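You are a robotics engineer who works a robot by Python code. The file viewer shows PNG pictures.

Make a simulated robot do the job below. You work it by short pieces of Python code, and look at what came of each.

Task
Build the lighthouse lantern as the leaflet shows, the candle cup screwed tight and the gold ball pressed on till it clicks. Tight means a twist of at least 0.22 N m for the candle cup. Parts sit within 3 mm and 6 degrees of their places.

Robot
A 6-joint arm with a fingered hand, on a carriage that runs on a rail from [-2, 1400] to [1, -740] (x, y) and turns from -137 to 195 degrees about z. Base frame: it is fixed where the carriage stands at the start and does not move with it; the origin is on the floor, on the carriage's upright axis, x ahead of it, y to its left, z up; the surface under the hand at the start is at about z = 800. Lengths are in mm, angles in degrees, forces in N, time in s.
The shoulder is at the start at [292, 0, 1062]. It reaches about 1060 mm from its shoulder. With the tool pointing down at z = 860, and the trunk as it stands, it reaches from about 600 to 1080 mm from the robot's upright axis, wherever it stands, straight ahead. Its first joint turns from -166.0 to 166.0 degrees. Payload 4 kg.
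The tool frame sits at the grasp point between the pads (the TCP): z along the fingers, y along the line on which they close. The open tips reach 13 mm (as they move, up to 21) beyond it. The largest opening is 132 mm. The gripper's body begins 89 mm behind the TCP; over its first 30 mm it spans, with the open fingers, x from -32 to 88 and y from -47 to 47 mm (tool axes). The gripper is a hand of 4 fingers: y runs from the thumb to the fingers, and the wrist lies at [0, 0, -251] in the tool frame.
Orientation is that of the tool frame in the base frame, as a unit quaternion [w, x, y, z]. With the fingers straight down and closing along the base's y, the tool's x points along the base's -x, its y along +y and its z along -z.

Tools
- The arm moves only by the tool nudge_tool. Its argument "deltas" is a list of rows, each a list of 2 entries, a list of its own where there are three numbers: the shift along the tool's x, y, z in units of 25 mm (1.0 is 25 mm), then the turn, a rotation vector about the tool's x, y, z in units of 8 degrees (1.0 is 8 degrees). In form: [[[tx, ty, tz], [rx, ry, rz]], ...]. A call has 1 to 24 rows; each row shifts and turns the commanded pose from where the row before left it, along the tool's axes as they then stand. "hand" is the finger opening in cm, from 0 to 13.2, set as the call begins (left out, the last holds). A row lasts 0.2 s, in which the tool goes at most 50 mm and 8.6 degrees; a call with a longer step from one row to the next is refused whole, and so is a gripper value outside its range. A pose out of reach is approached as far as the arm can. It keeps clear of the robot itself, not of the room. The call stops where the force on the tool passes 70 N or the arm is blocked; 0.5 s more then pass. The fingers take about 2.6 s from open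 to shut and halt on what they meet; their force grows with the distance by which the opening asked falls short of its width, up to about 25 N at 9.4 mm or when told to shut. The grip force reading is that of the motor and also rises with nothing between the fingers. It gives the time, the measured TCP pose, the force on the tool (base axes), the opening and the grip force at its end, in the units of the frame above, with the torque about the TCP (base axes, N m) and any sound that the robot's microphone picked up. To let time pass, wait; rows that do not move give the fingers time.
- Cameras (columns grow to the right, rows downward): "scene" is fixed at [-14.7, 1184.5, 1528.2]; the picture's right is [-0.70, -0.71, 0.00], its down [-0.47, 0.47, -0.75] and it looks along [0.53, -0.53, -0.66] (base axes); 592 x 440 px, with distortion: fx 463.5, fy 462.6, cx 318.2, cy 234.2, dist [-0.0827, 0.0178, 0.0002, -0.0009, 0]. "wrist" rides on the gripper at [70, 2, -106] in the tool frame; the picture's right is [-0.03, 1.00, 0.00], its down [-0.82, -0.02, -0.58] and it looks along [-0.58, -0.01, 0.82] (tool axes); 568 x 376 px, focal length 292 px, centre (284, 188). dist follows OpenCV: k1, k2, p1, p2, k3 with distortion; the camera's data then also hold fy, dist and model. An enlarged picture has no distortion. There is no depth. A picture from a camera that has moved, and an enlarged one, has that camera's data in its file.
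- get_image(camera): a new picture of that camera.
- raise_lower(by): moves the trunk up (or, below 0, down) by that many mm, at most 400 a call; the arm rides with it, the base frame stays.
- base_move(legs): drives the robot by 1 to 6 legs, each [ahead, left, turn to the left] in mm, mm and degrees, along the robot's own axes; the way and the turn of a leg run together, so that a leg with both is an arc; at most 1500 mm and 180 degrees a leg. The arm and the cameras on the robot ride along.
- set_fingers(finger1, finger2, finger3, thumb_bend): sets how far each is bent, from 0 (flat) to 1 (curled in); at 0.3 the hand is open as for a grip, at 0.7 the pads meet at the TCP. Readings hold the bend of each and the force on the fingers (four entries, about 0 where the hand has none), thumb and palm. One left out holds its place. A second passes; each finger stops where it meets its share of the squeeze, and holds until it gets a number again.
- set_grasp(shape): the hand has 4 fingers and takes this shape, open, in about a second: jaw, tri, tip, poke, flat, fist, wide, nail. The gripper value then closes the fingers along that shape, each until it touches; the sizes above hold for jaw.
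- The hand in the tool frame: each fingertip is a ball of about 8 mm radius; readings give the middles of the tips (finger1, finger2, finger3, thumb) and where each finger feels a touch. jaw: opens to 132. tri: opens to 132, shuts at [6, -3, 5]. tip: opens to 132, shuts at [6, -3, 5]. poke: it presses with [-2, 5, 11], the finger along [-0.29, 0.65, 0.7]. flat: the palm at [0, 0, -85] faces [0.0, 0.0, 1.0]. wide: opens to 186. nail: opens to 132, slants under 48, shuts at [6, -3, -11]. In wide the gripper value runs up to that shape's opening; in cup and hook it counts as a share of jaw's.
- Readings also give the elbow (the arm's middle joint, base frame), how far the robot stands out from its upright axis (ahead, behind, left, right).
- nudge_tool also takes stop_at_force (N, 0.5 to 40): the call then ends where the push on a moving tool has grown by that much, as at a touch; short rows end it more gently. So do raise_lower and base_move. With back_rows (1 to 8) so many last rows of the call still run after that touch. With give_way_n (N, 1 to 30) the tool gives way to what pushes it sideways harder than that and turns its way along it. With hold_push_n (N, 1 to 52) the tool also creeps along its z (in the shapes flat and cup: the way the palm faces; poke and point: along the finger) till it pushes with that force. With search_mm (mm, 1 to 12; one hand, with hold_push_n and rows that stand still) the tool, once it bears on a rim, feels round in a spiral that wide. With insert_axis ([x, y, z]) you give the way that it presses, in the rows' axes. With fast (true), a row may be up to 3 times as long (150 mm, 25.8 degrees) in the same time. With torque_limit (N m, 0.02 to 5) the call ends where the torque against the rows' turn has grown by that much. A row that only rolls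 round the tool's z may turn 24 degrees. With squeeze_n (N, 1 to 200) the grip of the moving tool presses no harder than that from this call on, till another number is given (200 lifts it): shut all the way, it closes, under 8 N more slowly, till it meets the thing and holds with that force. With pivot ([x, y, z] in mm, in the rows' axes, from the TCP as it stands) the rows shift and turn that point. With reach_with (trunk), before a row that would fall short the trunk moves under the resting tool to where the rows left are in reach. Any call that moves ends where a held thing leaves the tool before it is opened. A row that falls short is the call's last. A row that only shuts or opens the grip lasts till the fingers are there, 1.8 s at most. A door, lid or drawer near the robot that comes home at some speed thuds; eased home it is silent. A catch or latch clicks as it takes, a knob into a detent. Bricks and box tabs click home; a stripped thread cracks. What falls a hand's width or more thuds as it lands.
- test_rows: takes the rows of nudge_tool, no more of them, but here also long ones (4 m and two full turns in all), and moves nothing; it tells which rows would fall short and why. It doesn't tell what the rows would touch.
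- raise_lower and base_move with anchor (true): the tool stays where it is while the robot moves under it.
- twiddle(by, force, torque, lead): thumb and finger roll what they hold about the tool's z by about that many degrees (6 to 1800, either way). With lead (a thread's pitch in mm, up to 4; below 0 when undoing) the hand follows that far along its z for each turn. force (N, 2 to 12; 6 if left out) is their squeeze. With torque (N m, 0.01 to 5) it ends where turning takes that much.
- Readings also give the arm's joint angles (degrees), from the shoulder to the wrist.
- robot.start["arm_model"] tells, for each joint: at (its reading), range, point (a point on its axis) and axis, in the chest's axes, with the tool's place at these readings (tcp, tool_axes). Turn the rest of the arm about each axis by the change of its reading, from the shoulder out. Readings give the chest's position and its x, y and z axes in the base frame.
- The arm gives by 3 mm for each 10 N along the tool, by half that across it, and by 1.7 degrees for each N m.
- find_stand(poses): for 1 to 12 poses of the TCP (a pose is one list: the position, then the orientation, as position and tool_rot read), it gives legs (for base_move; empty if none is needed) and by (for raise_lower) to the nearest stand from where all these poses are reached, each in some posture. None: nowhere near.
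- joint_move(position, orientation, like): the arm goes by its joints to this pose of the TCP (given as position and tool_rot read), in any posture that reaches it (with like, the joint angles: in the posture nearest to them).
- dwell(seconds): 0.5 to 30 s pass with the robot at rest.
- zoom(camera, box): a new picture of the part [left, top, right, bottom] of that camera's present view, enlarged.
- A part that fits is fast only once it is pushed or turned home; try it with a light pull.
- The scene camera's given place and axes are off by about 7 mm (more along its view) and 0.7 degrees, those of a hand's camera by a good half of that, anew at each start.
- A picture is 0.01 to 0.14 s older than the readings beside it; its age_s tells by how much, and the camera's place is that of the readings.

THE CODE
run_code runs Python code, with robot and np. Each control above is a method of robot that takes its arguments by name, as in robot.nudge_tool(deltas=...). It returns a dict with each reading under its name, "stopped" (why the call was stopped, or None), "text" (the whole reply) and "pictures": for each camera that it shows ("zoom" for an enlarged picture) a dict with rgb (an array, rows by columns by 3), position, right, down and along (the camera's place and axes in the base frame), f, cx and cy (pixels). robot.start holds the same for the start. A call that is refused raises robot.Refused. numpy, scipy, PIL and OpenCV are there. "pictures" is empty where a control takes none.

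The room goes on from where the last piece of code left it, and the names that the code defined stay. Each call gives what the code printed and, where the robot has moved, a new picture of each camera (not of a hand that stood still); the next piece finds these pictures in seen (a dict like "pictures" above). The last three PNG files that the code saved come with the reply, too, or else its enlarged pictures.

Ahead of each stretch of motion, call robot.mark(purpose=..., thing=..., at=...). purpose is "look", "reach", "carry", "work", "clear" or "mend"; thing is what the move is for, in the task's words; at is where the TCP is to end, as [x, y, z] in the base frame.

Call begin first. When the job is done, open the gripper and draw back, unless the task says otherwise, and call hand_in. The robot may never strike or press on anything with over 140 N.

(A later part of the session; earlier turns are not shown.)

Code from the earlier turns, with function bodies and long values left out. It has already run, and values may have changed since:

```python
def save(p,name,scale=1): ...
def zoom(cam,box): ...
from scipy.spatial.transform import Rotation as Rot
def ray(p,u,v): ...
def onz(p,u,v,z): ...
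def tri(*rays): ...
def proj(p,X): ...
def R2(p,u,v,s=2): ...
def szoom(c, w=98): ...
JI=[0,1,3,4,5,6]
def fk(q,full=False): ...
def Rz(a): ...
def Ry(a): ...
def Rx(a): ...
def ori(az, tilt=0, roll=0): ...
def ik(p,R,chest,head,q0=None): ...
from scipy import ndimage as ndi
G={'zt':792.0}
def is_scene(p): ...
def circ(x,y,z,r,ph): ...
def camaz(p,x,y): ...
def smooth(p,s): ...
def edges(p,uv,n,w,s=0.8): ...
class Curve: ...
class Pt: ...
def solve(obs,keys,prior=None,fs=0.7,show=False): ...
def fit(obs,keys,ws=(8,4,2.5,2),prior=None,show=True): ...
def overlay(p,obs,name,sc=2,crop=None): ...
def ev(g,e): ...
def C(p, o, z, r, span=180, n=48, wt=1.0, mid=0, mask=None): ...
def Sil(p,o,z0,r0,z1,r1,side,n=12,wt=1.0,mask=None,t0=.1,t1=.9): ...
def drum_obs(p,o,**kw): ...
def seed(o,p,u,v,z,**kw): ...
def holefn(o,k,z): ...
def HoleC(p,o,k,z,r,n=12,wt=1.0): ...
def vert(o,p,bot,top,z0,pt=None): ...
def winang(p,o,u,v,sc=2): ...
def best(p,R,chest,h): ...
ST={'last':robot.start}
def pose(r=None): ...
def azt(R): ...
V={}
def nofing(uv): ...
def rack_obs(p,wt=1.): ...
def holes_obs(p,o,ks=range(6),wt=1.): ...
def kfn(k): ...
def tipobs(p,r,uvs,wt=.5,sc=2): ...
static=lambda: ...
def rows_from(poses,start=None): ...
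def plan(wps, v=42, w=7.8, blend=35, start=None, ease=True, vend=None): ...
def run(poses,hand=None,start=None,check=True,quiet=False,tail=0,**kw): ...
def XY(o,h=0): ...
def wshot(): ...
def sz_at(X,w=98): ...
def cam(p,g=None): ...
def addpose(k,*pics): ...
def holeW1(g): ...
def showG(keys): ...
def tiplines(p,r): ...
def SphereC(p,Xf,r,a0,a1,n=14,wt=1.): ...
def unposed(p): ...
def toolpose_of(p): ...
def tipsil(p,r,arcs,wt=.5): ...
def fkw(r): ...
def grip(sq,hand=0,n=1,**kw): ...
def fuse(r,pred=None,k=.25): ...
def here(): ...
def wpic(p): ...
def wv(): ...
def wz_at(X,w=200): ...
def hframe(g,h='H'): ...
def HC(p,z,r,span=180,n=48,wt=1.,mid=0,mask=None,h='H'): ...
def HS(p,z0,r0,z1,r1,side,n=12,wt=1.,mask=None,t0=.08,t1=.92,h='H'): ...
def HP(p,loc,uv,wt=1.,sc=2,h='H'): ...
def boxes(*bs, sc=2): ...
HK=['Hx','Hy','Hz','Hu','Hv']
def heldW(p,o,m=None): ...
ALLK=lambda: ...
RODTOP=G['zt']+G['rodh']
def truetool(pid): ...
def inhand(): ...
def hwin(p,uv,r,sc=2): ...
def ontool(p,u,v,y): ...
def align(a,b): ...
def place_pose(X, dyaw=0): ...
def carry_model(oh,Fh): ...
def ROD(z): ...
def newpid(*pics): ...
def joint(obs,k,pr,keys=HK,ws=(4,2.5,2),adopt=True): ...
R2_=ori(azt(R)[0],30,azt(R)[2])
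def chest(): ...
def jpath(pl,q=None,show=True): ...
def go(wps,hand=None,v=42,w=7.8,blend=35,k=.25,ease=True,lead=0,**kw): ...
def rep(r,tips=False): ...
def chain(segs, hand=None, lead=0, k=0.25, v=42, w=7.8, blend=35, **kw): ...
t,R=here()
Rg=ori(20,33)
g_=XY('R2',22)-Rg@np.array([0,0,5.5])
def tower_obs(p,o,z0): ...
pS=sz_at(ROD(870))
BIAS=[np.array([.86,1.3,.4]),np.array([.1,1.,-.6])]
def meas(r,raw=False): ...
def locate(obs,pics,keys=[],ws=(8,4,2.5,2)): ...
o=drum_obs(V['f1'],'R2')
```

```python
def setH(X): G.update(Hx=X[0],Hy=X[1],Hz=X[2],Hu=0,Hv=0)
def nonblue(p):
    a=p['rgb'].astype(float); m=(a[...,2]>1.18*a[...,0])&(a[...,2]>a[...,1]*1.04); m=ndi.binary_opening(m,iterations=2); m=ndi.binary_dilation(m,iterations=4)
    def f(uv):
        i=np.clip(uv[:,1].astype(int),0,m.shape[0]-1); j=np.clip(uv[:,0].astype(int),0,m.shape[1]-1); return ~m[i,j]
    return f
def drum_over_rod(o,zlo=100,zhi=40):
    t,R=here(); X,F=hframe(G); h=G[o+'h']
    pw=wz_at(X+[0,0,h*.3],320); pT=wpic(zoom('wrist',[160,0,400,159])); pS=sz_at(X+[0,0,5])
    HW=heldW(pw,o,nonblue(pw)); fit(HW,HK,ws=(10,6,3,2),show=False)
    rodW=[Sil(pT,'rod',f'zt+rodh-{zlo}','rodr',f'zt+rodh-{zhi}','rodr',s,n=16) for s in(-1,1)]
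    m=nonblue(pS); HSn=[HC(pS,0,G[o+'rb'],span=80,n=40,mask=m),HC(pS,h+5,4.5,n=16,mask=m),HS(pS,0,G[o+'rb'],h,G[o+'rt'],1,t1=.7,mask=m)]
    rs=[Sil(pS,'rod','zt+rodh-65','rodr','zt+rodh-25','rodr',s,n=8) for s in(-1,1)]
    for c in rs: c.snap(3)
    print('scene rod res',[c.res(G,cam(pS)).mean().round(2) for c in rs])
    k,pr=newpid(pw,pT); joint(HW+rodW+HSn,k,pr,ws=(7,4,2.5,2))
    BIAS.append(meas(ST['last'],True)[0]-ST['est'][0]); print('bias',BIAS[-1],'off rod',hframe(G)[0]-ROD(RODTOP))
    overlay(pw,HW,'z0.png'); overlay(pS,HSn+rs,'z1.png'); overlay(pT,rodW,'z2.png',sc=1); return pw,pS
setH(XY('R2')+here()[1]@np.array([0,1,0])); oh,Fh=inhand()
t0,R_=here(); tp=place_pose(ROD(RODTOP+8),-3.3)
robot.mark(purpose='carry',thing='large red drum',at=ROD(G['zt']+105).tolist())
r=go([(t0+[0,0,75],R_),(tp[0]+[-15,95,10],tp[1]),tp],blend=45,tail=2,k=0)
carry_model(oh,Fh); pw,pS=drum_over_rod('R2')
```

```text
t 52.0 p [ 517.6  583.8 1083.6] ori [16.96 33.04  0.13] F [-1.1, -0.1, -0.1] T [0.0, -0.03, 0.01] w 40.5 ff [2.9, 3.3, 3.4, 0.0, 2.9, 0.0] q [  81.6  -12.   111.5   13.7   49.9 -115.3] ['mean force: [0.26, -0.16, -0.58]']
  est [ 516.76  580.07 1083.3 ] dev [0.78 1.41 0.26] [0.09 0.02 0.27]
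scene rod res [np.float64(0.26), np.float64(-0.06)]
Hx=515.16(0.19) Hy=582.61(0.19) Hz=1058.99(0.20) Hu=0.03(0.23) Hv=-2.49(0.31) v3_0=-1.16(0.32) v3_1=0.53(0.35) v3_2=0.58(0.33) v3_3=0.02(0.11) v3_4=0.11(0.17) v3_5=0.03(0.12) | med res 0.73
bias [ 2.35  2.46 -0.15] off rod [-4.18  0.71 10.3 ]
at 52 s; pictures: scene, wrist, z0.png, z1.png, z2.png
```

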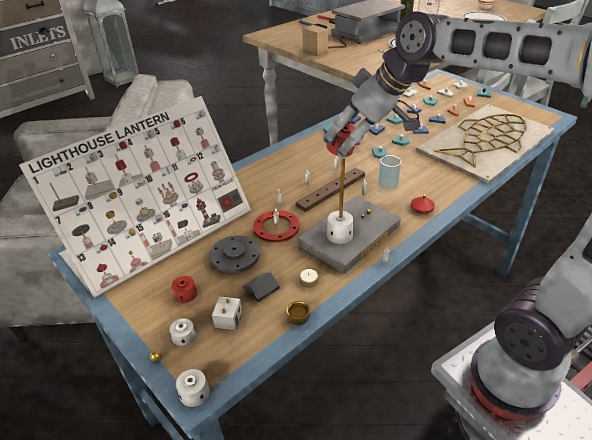

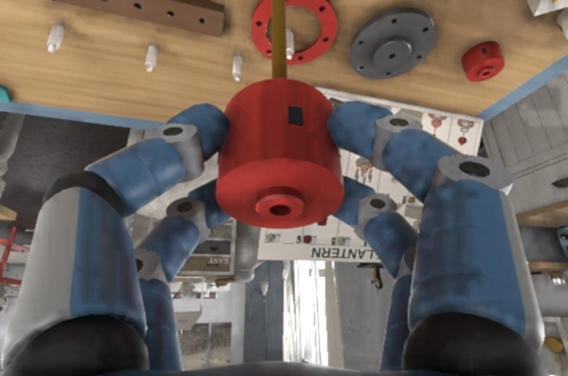

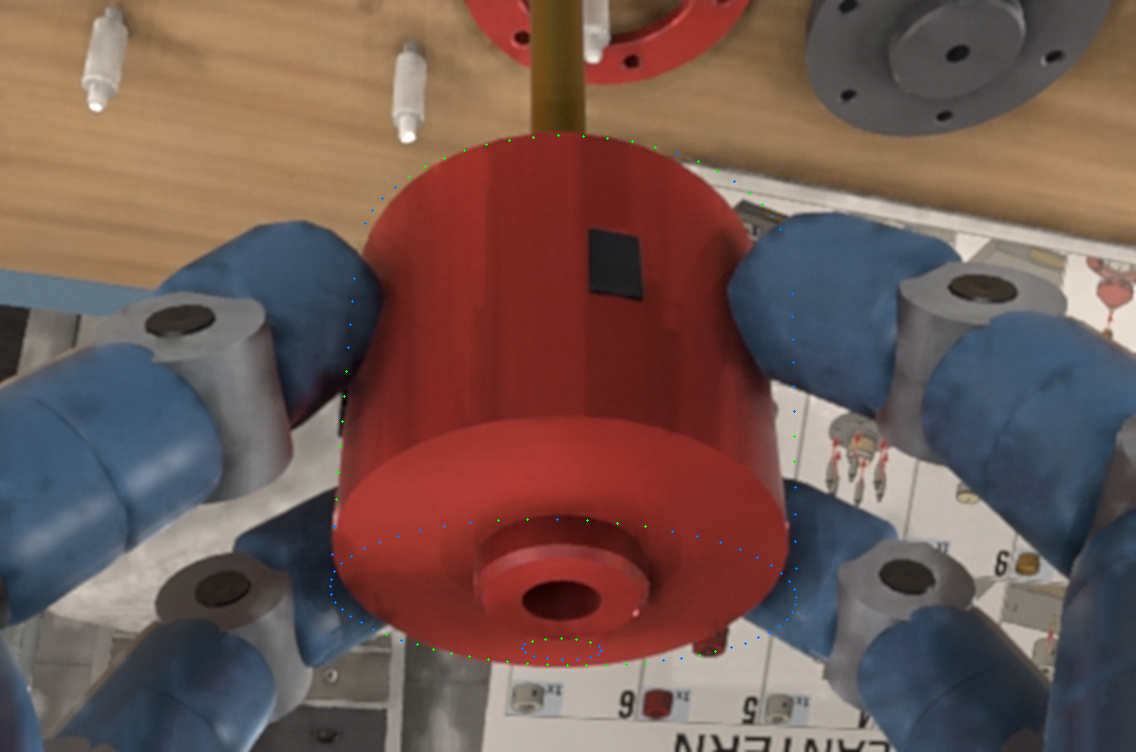

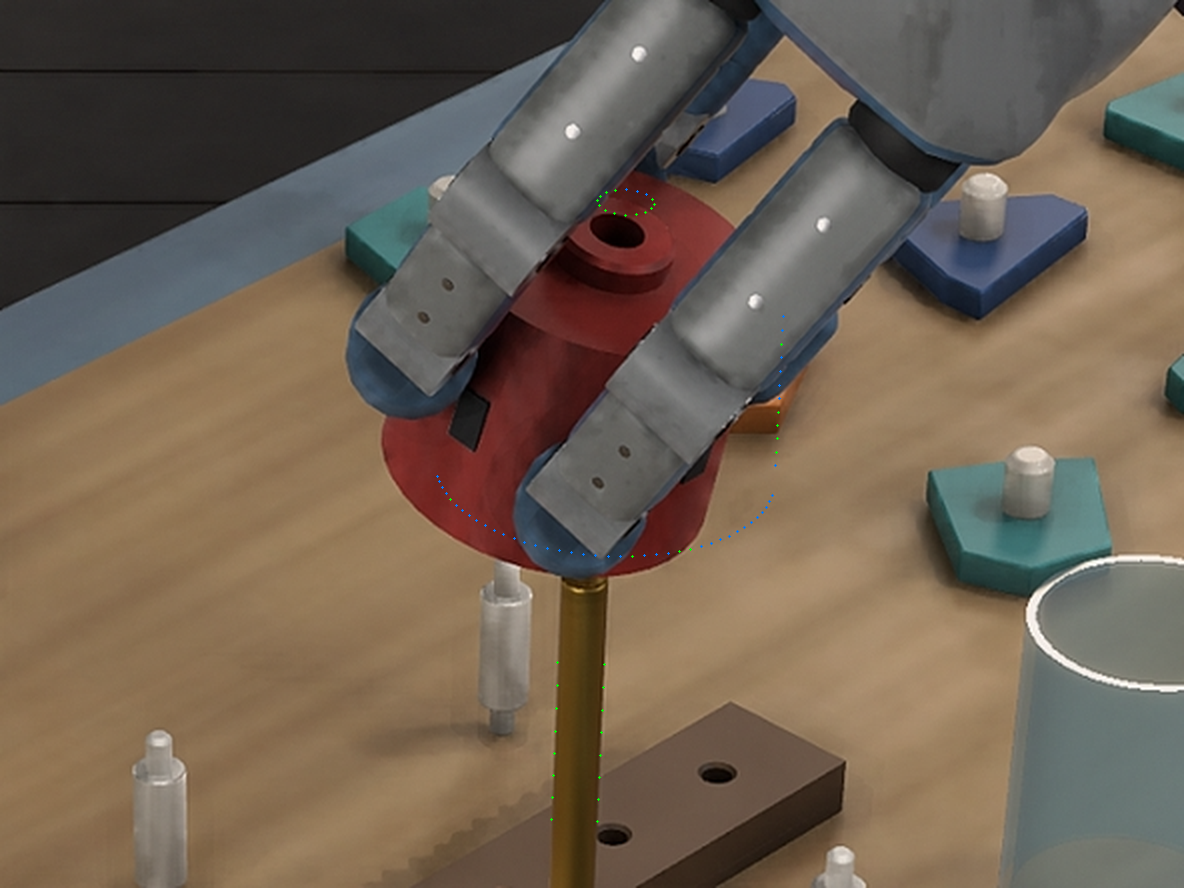

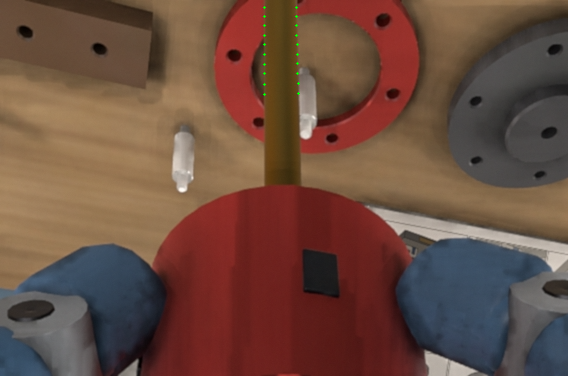

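```python
BIAS.pop(); ST['est']=(np.array([516.76,580.07,1083.3]),tp[1].copy())
def drum_over_rod(o,zlo=100,zhi=40,tilts=(0,-4,-8,-12,-16)):
    t,R=here(); X,F=hframe(G); h=G[o+'h']; mid=X+F[:,2]*h*.5
    pw=wz_at(X+[0,0,h*.3],320); pT=wpic(zoom('wrist',[160,0,400,159])); pS=sz_at(X+[0,0,5]); mw=nonblue(pw)
    best=None
    for tl in tilts:
        a=Rot.from_rotvec(R[:,1]*np.radians(tl)).as_matrix()@F[:,2]; b=mid-a*h*.5
        G.update(Hx=b[0],Hy=b[1],Hz=b[2],Hu=np.degrees(np.arctan2(a[0],a[2])),Hv=np.degrees(np.arctan2(a[1],a[2])))
        HW=heldW(pw,o,mw); s=fit(HW,HK,ws=(10,6,3,2),show=False); sc=((np.abs(s.fun)<.6)&(s.fun!=0)).sum()
        if best is None or sc>best[0]: best=(sc,{k:G[k] for k in HK})
    G.update(best[1]); HW=heldW(pw,o,mw)
    rodW=[Sil(pT,'rod',f'zt+rodh-{zlo}','rodr',f'zt+rodh-{zhi}','rodr',s,n=16) for s in(-1,1)]
    m=nonblue(pS); HSn=[HC(pS,0,G[o+'rb'],span=80,n=40,mask=m),HC(pS,h+5,4.5,n=16,mask=m)]
    rs=[Sil(pS,'rod','zt+rodh-65','rodr','zt+rodh-25','rodr',s,n=8) for s in(-1,1)]
    for c in rs: c.snap(3)
    print('scene rod res',[c.res(G,cam(pS)).mean().round(2) for c in rs],'inliers',best[0])
    k,pr=newpid(pw,pT); joint(HW+rodW+HSn,k,pr,ws=(7,4,2.5,2))
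    BIAS.append(meas(ST['last'],True)[0]-ST['est'][0]); print('bias',BIAS[-1],'off rod',hframe(G)[0]-ROD(RODTOP))
    overlay(pw,HW,'z0.png'); overlay(pS,HSn+rs,'z1.png'); return pw,pS
carry_model(oh,Fh); pw,pS=drum_over_rod('R2')
oh,Fh=inhand(); print(oh,Fh[:,2],hwin(pw,(615,264),27.5)%90, hwin(pS,(469,420),27.5)%90)
```

```text
scene rod res [np.float64(0.27), np.float64(-0.06)] inliers 83
Hx=527.26(0.15) Hy=584.08(0.13) Hz=1055.13(0.15) Hu=-13.15(0.12) Hv=-3.92(0.14) v4_0=0.23(0.23) v4_1=1.01(0.34) v4_2=0.77(0.25) v4_3=0.05(0.11) v4_4=-0.03(0.11) v4_5=0.01(0.12) | med res 0.20
bias [ 0.82  2.   -0.63] off rod [7.92 2.19 6.45]
[ 6.88 -0.16 30.14] [-0.33  0.   -0.94] 3.1270351966877854 3.8266573497038223
at 52 s; pictures: z0.png, z1.png
```

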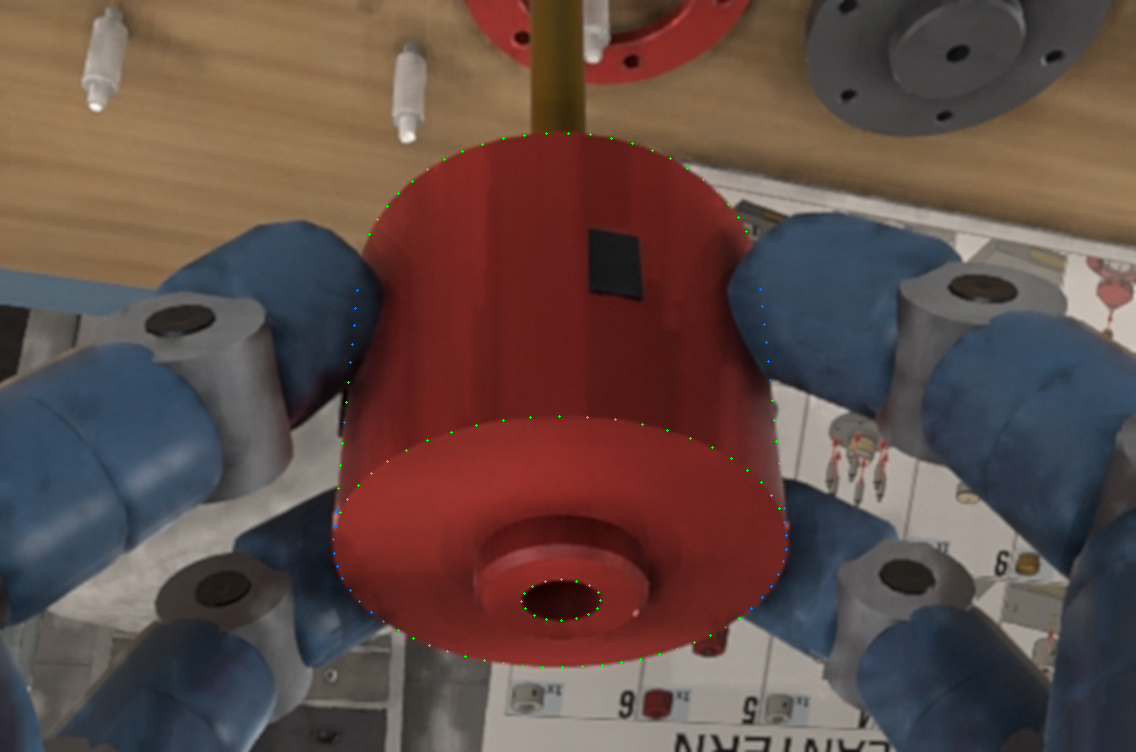

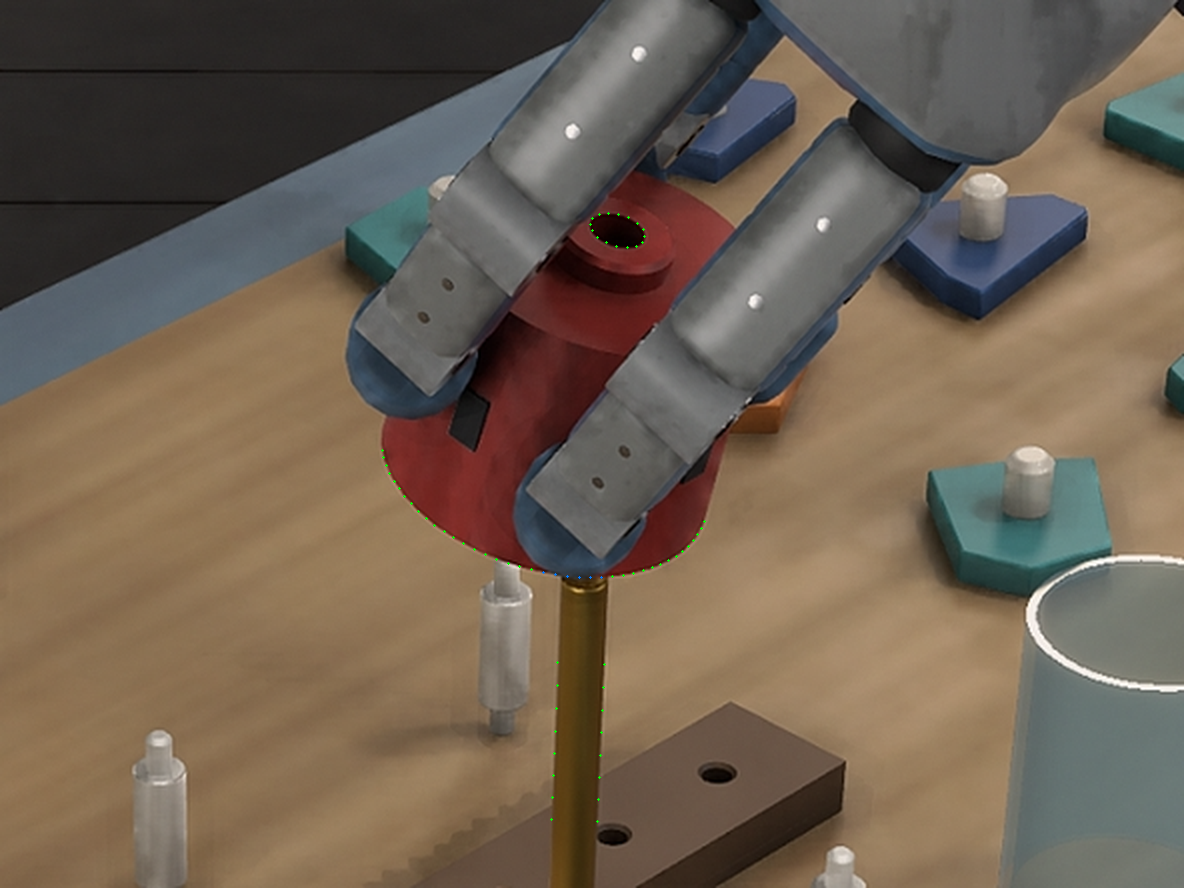

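```python
tp=place_pose(ROD(RODTOP+3.5))
r=go([tp],v=8,w=5,squeeze_n=10,tail=2,k=0)
carry_model(oh,Fh); pw,pS=drum_over_rod('R2',tilts=(0,-4,-8))
oh,Fh=inhand(); print(oh,Fh[:,2])
```

```text
t 53.3 p [ 516.7  581.9 1082.7] ori [16.62 19.13  0.35] F [0.3, -0.2, -0.8] T [0.04, 0.04, 0.0] w 39.7 ff [7.4, 8.6, 8.4, 0.0, 8.2, 0.0] q [  79.1   -5.4  101.6    6.3   65.5 -108.1] ['mean force: [0.3, 0.09, -0.35]']
  est [ 515.97  580.98 1082.9 ] dev [ 0.82 -1.82 -0.96] [ 0.16  0.21 -0.07]
scene rod res [np.float64(0.33), np.float64(0.06)] inliers 68
Hx=519.56(0.15) Hy=581.56(0.13) Hz=1052.33(0.14) Hu=-0.91(0.14) Hv=-0.23(0.14) v5_0=0.15(0.26) v5_1=-0.77(0.35) v5_2=-0.11(0.24) v5_3=0.09(0.10) v5_4=0.06(0.12) v5_5=-0.02(0.12) | med res 0.17
bias [ 1.17  0.61 -0.98] off rod [ 0.22 -0.34  3.64]
[ 6.55  0.09 29.93] [-0.32  0.   -0.95]
at 53 s; pictures: scene, wrist, z0.png, z1.png
```

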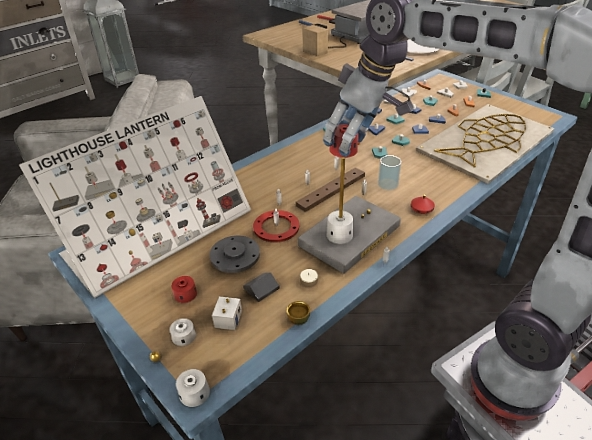

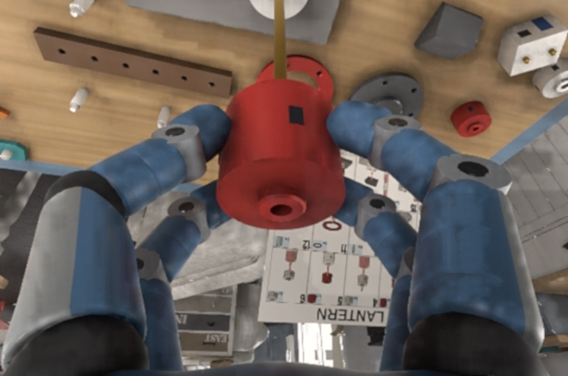

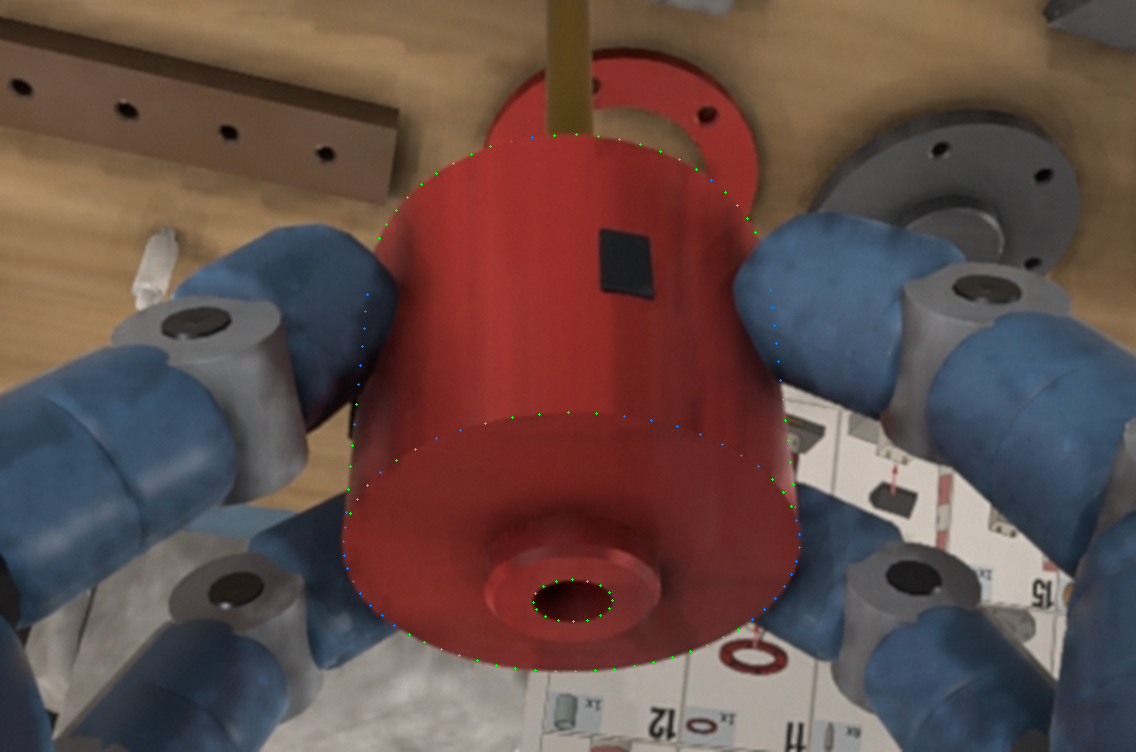

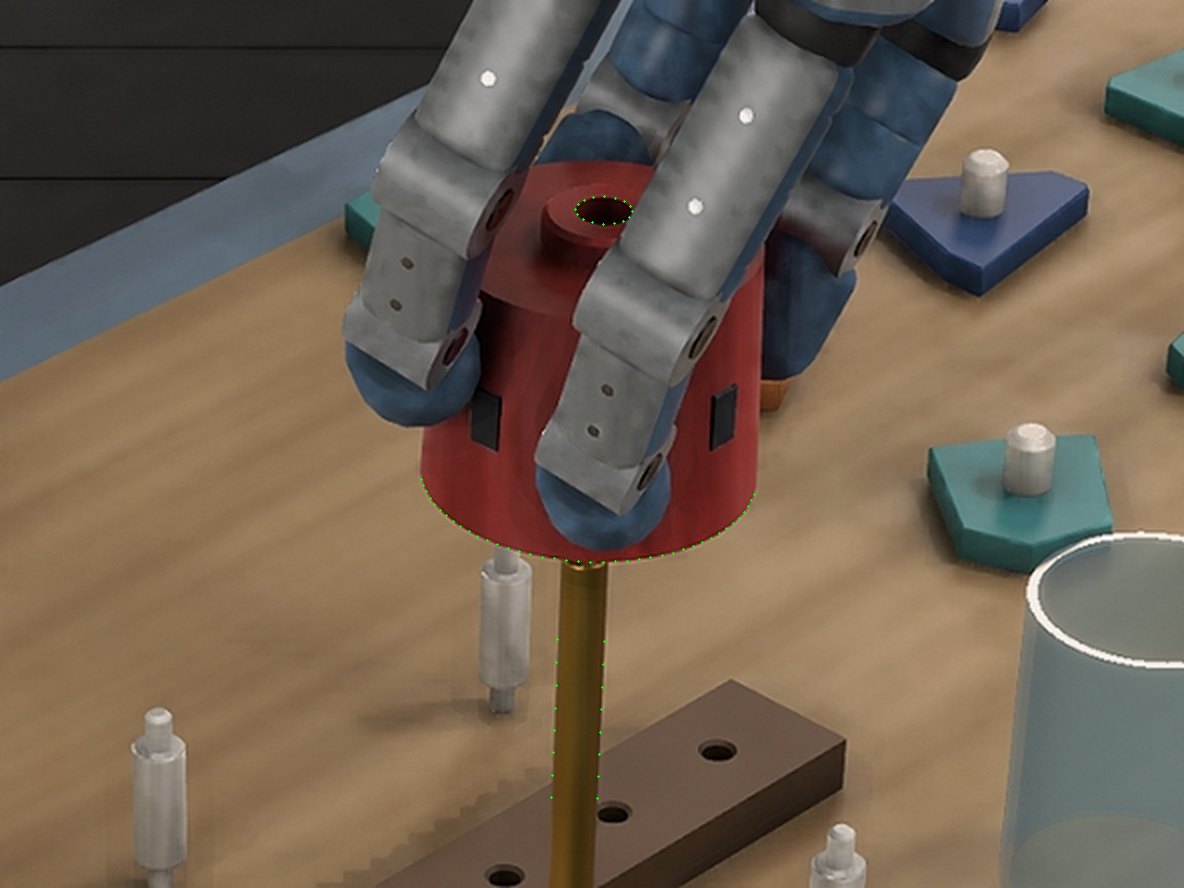

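```python
def slide(o,zseat,tilt_to=None,sq=3,f=4.5,over=3,dyaw=0):
    h=G[o+'h']; oh,Fh=inhand(); t,R=here()
    a=place_pose(ROD(RODTOP-1),dyaw); wps=[a]
    if tilt_to:
        b=(a[0]-[0,0,h+4],a[1]); az,_,ro=azt(a[1]); R2_=ori(az,tilt_to,ro)
        gl=((np.array([0,0,5.3])-oh)@Fh[:,2]); pl_=oh+Fh[:,2]*gl
        c=(b[0]+b[1]@pl_-[0,0,45]-R2_@pl_,R2_); e=(ROD(zseat-over+gl)-R2_@pl_,R2_); wps+=[b,c,e]
    else: wps+=[(a[0]+[0,0,zseat-over-(RODTOP-1)],a[1])]
    robot.mark(purpose='carry',thing=NAME[o],at=(wps[-1][0]+[0,0,over]).tolist())
    print('expect z',wps[-1][0][2]+over)
    return go(wps,v=10,w=2.2,blend=2,squeeze_n=sq,stop_at_force=f,k=0)
NAME=dict(R2='large red drum',W3='middle white drum',R4='small red drum',W5='small white drum')
ZB=G['zt']+G['baseh']
r=slide('R2',ZB+G['W1h'],30)
save(sz_at(ROD(900)),'z0.png',2)
```

```text
expect z 906.897961821398
t 61.4 p [515.8 582.6 904.7] ori [16.71 29.9   0.18] F [-0.2, -0.3, 0.8] T [-0.03, 0.06, 0.06] w 42.6 ff [2.7, 3.3, 3.1, 0.0, 3.2, 0.0] q [  80.9   -3.6  131.1   21.6   25.5 -125.7] ["stopped in row 21: the force on the tool changed by as much as was asked; the commanded pose now lies on the row's line, as far along as the tool got"]
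  est [515.54 580.82 904.91] wanted [515.41 580.47 903.9 ]
at 61 s; pictures: scene, wrist, z0.png
```

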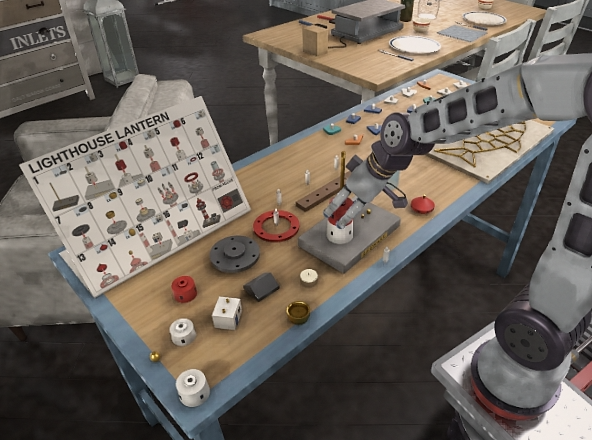

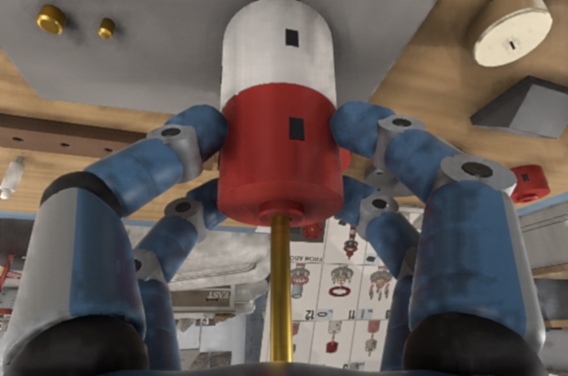

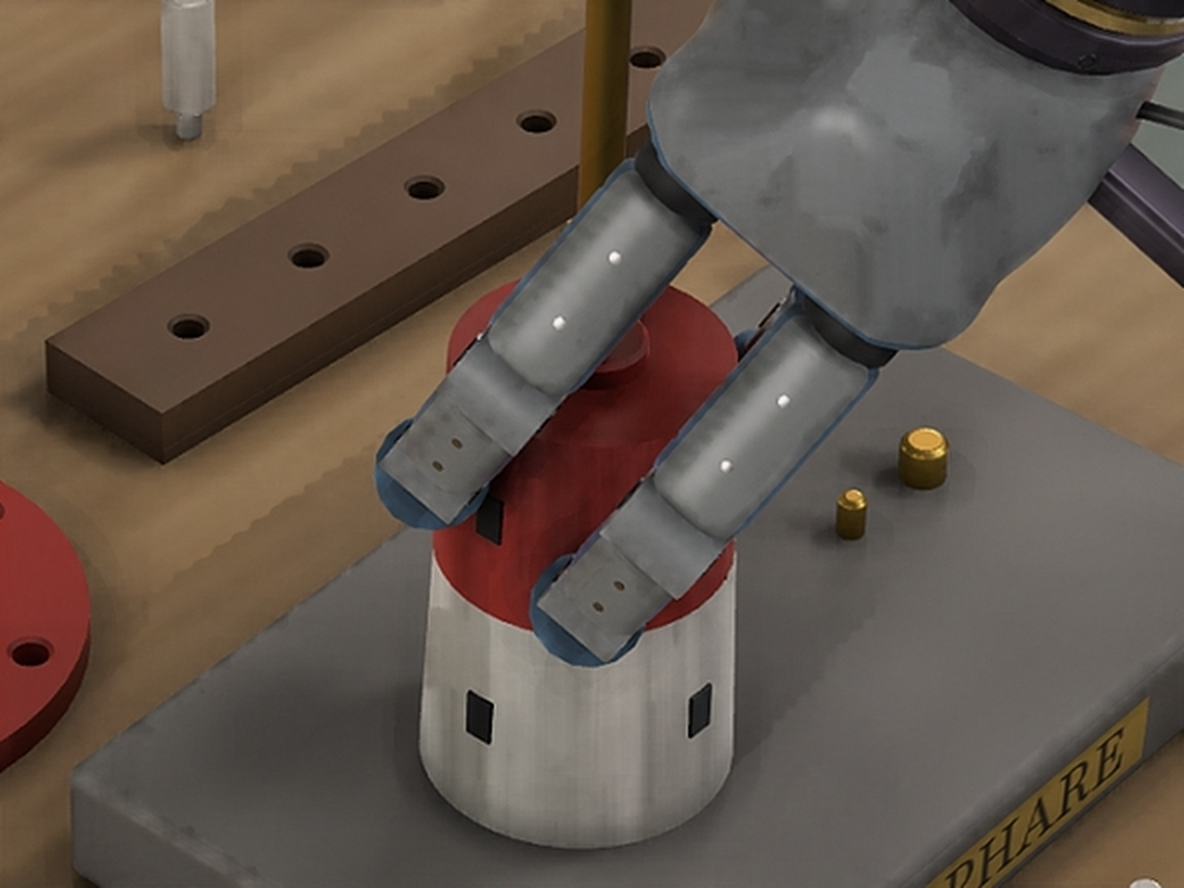

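```python
t,R=here(); Rg=ori(11,24); g_=XY('W3',21)-Rg@np.array([0,0,5.3])
r=chain([(dict(purpose='clear',thing='large red drum'),[(t-R[:,2]*105,R)]),(dict(purpose='reach',thing='middle white drum',at=g_),[(g_+[0,-30,105],Rg),(g_+[0,0,46],Rg)])],hand=66,lead=3,k=0)
V['g1']=wz_at(XY('W3',25),260); o=drum_obs(V['g1'],'W3'); locate(o,[V['g1']]); overlay(V['g1'],o,'z0.png')
```

```text
t 64.1 p [471.1 576.2 985.8] ori [16.69 30.24  0.02] F [0.6, 0.7, -0.3] T [0.03, 0.0, -0.02] w 65.7 ff [0.0, 0.0, 0.0, 0.0, 0.0, 0.0] q [  82.7  -15.   128.    15.8   39.5 -119.9] []
t 67.4 p [ 429.7 1040.4  871.6] ori [11.28 24.03  0.06] F [0.4, -0.6, 0.6] T [-0.03, 0.03, -0.01] w 66.1 ff [0.0, 0.0, 0.0, 0.1, 0.0, 0.0] q [ 19.4  22.5 100.1 -26.   44.  -24.6] []
  est [ 430.96 1039.18  870.68] dev [-2.03  0.08  1.08] [ 0.11 -0.05  0.23]
v6_0=-0.82(0.17) v6_1=0.15(0.26) v6_2=1.02(0.15) v6_3=0.02(0.07) v6_4=-0.01(0.07) v6_5=0.01(0.12) | med res 0.17
  bias [-0.64  1.4  -0.3 ] est [ 430.14 1039.37  871.71] [11.01 24.01  0.02]
at 67 s; pictures: scene, wrist, z0.png
```

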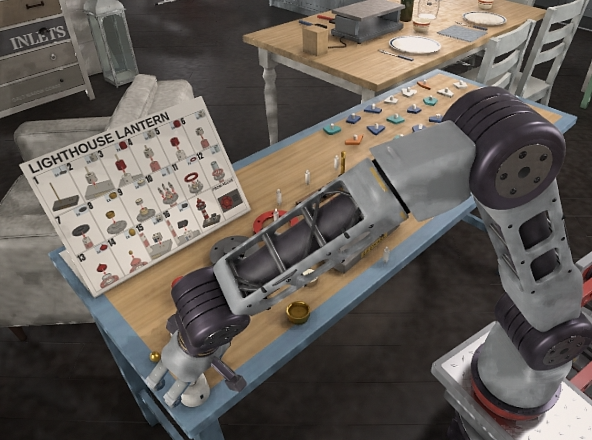

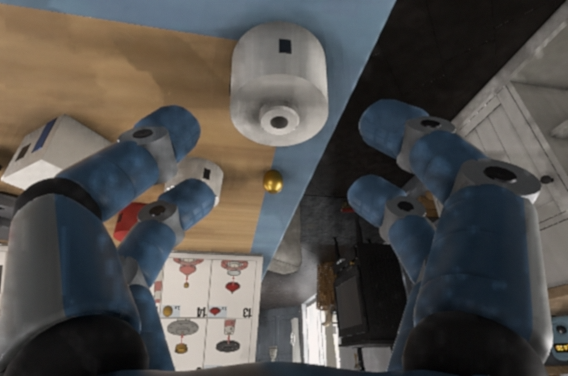

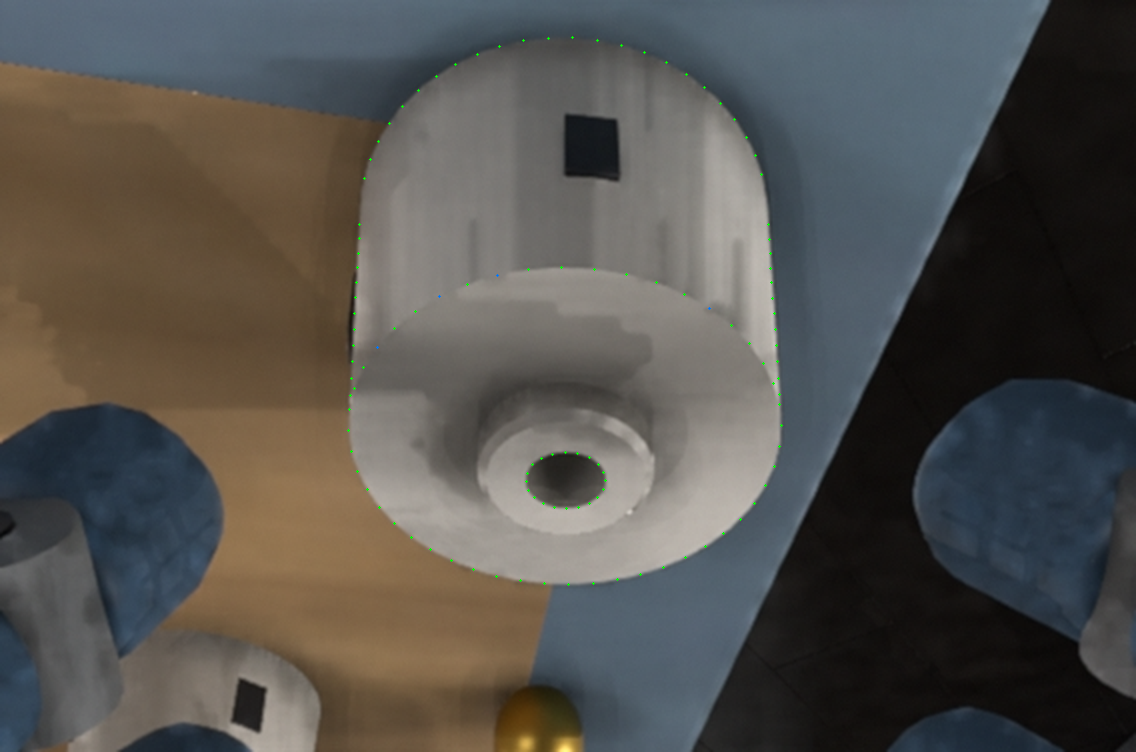

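```python
kk='v%d'%ST['n']
V['ballW']=wz_at([540,1050,G['zt']+10],100); 
robot.mark(purpose='reach',thing=NAME['W3'],at=g_.tolist())
r=go([(g_+[0,0,25],Rg),(g_,Rg)],v=25,hand=60,k=0)
r=grip(12,n=2)
setH(XY('W3')); oh,Fh=inhand()
t0,R_=here(); tp=place_pose(ROD(RODTOP+7),5.7)
# the drum is expected to swing some 5 degrees toward the tool's axis
Rp=ori(16.7,19); tp=(tp[0]+tp[1]@np.array([0,0,5.3])-Rp@np.array([0,0,5.3]),Rp)
robot.mark(purpose='carry',thing=NAME['W3'],at=ROD(G['zt']+147).tolist())
r=go([(t0+[0,0,65],R_),(tp[0]+[-15,95,10],tp[1]),tp],blend=45,tail=2,k=0)
carry_model(oh,Fh); pw,pS=drum_over_rod('W3'); oh,Fh=inhand(); print(oh,Fh[:,2])
```

```text
t 68.1 p [ 430.1 1041.5  825.1] ori [11.17 24.03  0.09] F [0.9, -0.1, 0.6] T [0.02, 0.02, -0.03] w 59.0 ff [0.0, 0.0, 0.0, 0.0, 0.0, 0.0] q [ 19.5  25.7 103.  -29.2  38.5 -20.4] []
  est [ 430.96 1039.18  824.68] dev [-0.28  1.01  0.56] [ 0.08 -0.02  0.23]
t 69.7 p [ 429.9 1041.4  825.6] ori [11.17 24.03  0.09] F [-0.3, -1.0, 1.3] T [-0.04, 0.03, 0.02] w 33.8 ff [8.2, 8.6, 7.3, 0.0, 9.6, 0.0] q [ 19.5  25.7 102.9 -29.1  38.5 -20.6] ['mean force: [-0.16, -0.02, 0.12]']
  tips [[17.5, 26.7, 5.3], [-18.3, 26.3, 5.6], [-18.1, -23.1, 5.9], [18.8, -22.9, 5.2]] touch [[16.5, 22.1, 6.0], [-15.5, 21.0, 3.3], [-15.7, -18.3, 3.7], [17.0, -18.7, 5.7]]
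t 73.4 p [ 517.1  582.9 1080.7] ori [16.62 19.02  0.37] F [-0.1, -0.2, 0.3] T [-0.01, 0.03, -0.01] w 32.1 ff [11.0, 11.6, 10.2, 0.0, 11.3, 0.1] q [  78.9   -5.2  101.5    6.1   65.6 -108. ] ['mean force: [-0.04, -0.9, -0.29]']
  est [ 517.69  581.4  1081.7 ] dev [-0.85 -0.09 -1.2 ] [0.26 0.08 0.02]
scene rod res [np.float64(0.44), np.float64(0.11)] inliers 76
Hx=520.79(0.17) Hy=583.87(0.15) Hz=1053.44(0.16) Hu=-0.90(0.17) Hv=-0.30(0.17) v7_0=-0.50(0.31) v7_1=-0.37(0.38) v7_2=-0.69(0.30) v7_3=0.14(0.12) v7_4=0.10(0.15) v7_5=-0.01(0.12) | med res 0.20
bias [ 0.16  1.61 -0.75] off rod [1.45 1.97 4.75]
[ 4.81  1.41 27.4 ] [-0.31  0.   -0.95]
at 73 s; pictures: scene, wrist, z0.png, z1.png
```

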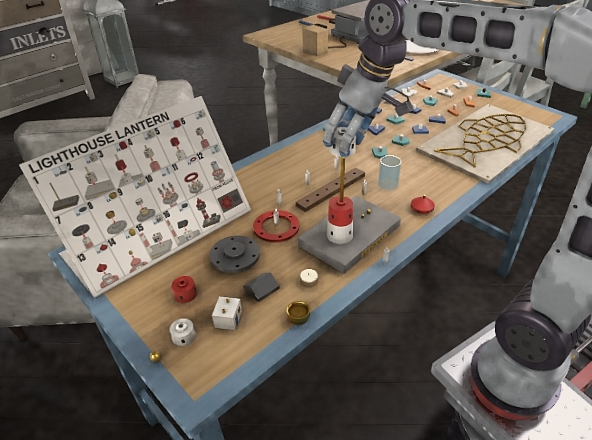

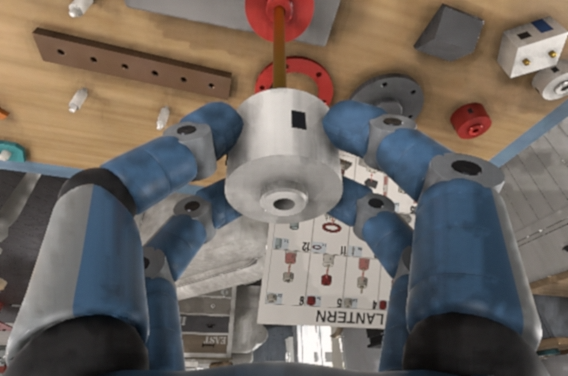

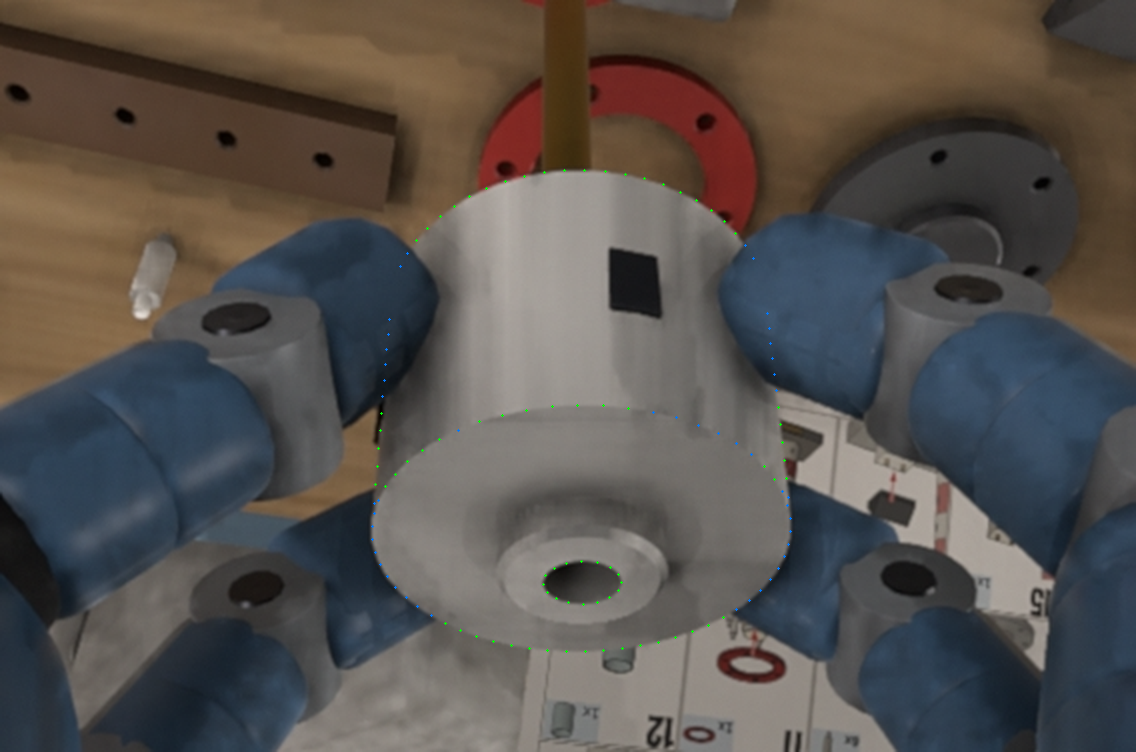

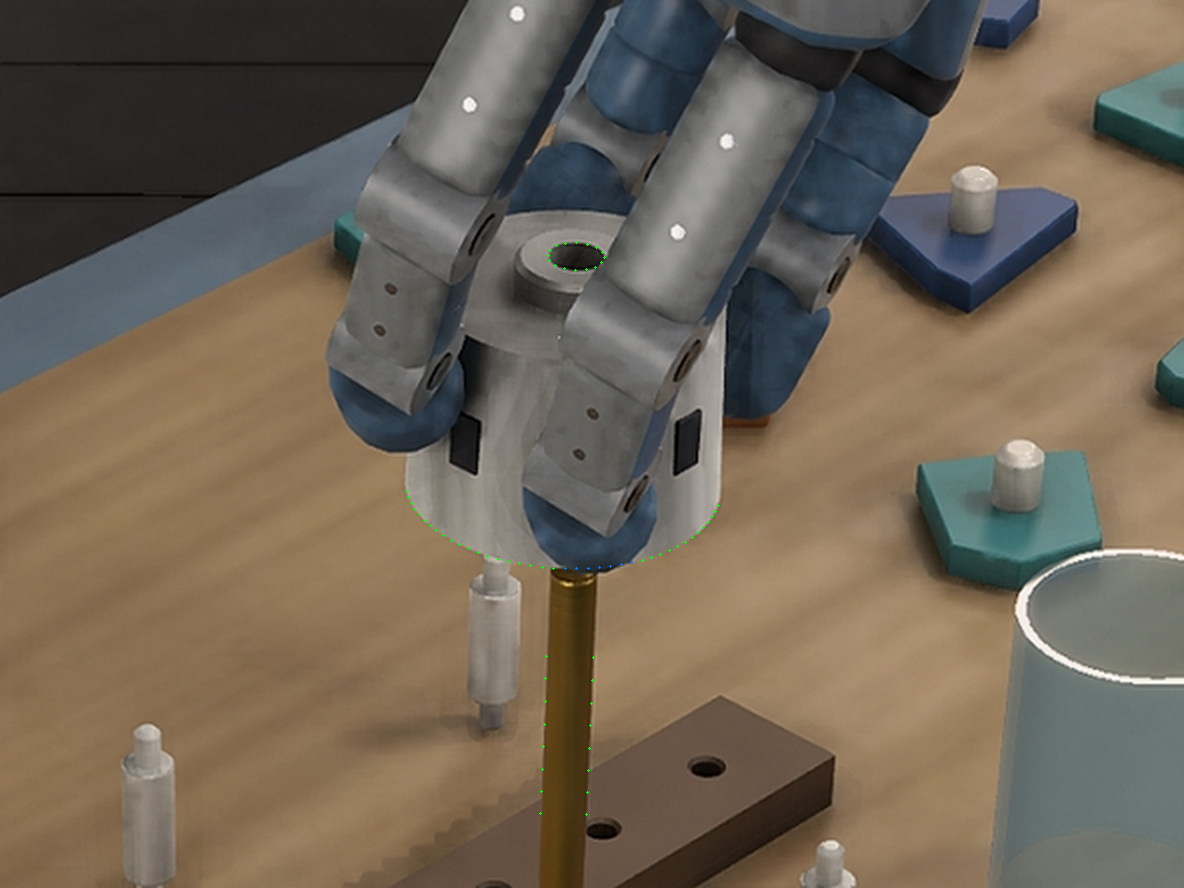

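```python
wa=hwin(pw,(635,283),25.7)%90; print(wa); dy=((3.7-wa+45)%90)-45
r=slide('W3',ZB+G['W1h']+G['R2h'],24,dyaw=dy)
save(sz_at(ROD(930)),'z0.png',2)
```

```text
2.084642704071058
expect z 947.372979704493
t 74.9 p [ 517.1  581.6 1069.3] ori [17.9  18.35  0.38] F [-0.6, 0.4, -0.2] T [0.01, 0.01, 0.0] w 34.0 ff [3.0, 3.7, 2.8, 0.1, 3.9, 0.1] q [  79.4   -4.7  102.8    6.6   64.8 -109.9] ["stopped in row 4: the force on the tool changed by as much as was asked; the commanded pose now lies on the row's line, as far along as the tool got"]
  est [ 516.72  579.75 1069.7 ] wanted [515.63 579.12 944.37]
at 75 s; pictures: scene, wrist, z0.png
```

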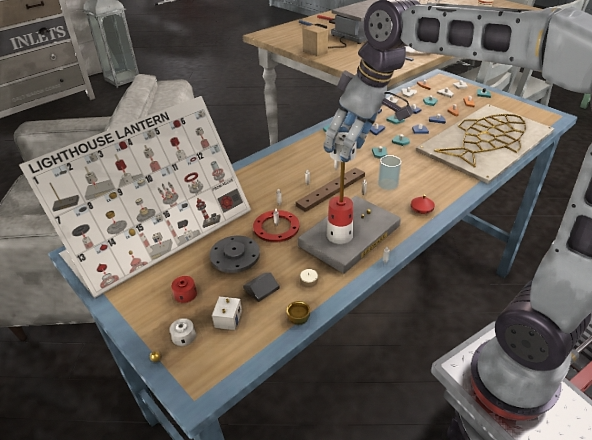

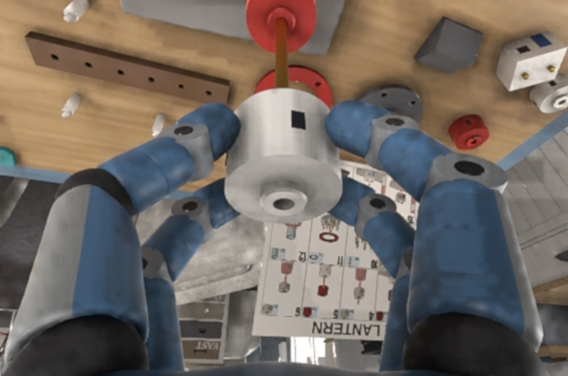

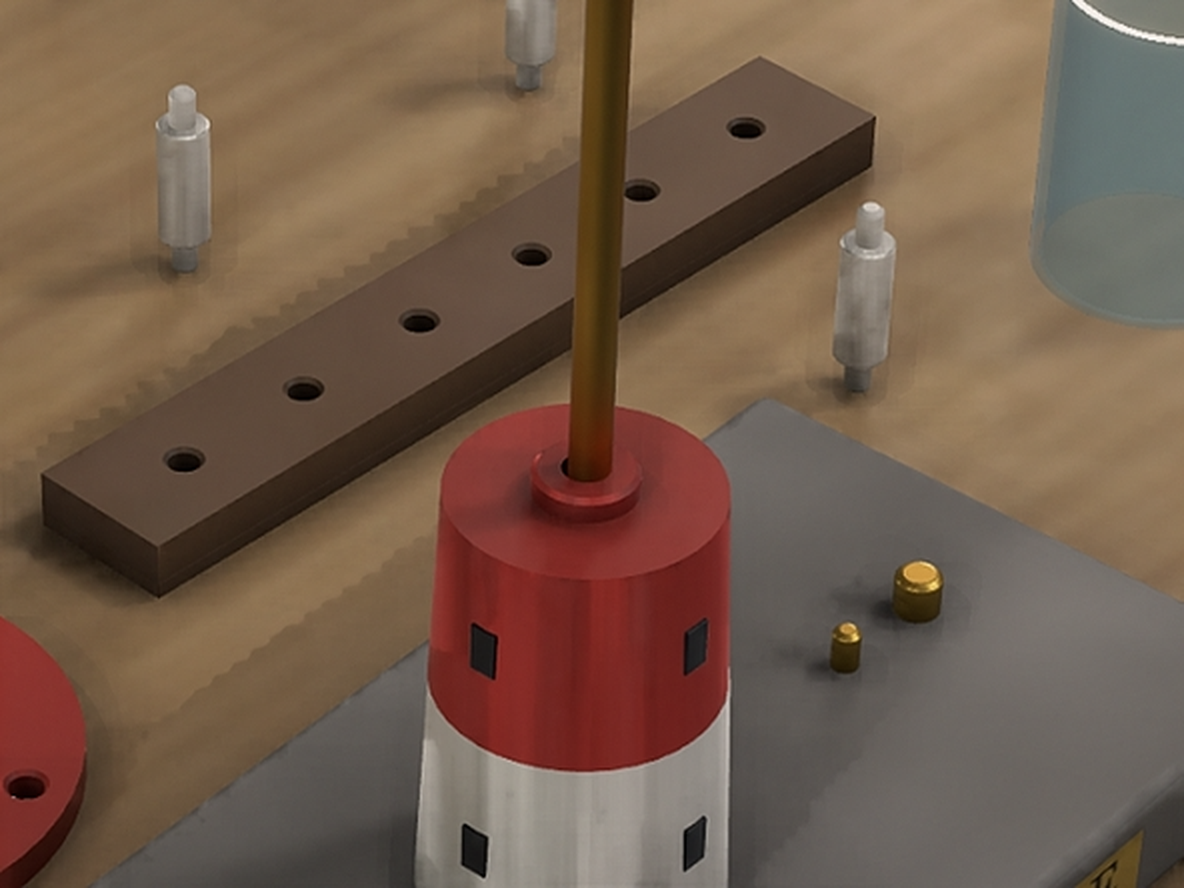

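```python
ST['est']=(ST['est'][0],place_pose(ROD(RODTOP),dy)[1] if False else ST['est'][1])
carry_model(oh,Fh); pw,pS=drum_over_rod('W3',zlo=90,zhi=45,tilts=(0,-4)); oh,Fh=inhand(); print(oh,Fh[:,2])
```

```text
scene rod res [np.float64(0.38), np.float64(-0.01)] inliers 74
Hx=520.33(0.13) Hy=581.89(0.11) Hz=1041.18(0.12) Hu=-0.18(0.14) Hv=-0.30(0.15) v8_0=0.13(0.24) v8_1=-0.53(0.31) v8_2=-0.88(0.23) v8_3=0.01(0.09) v8_4=0.01(0.11) v8_5=-0.02(0.12) | med res 0.16
bias [0.21 2.06 0.5 ] off rod [ 0.99 -0.   -7.51]
[ 4.76  1.31 27.54] [-0.31  0.   -0.95]
at 75 s; pictures: z0.png, z1.png
```

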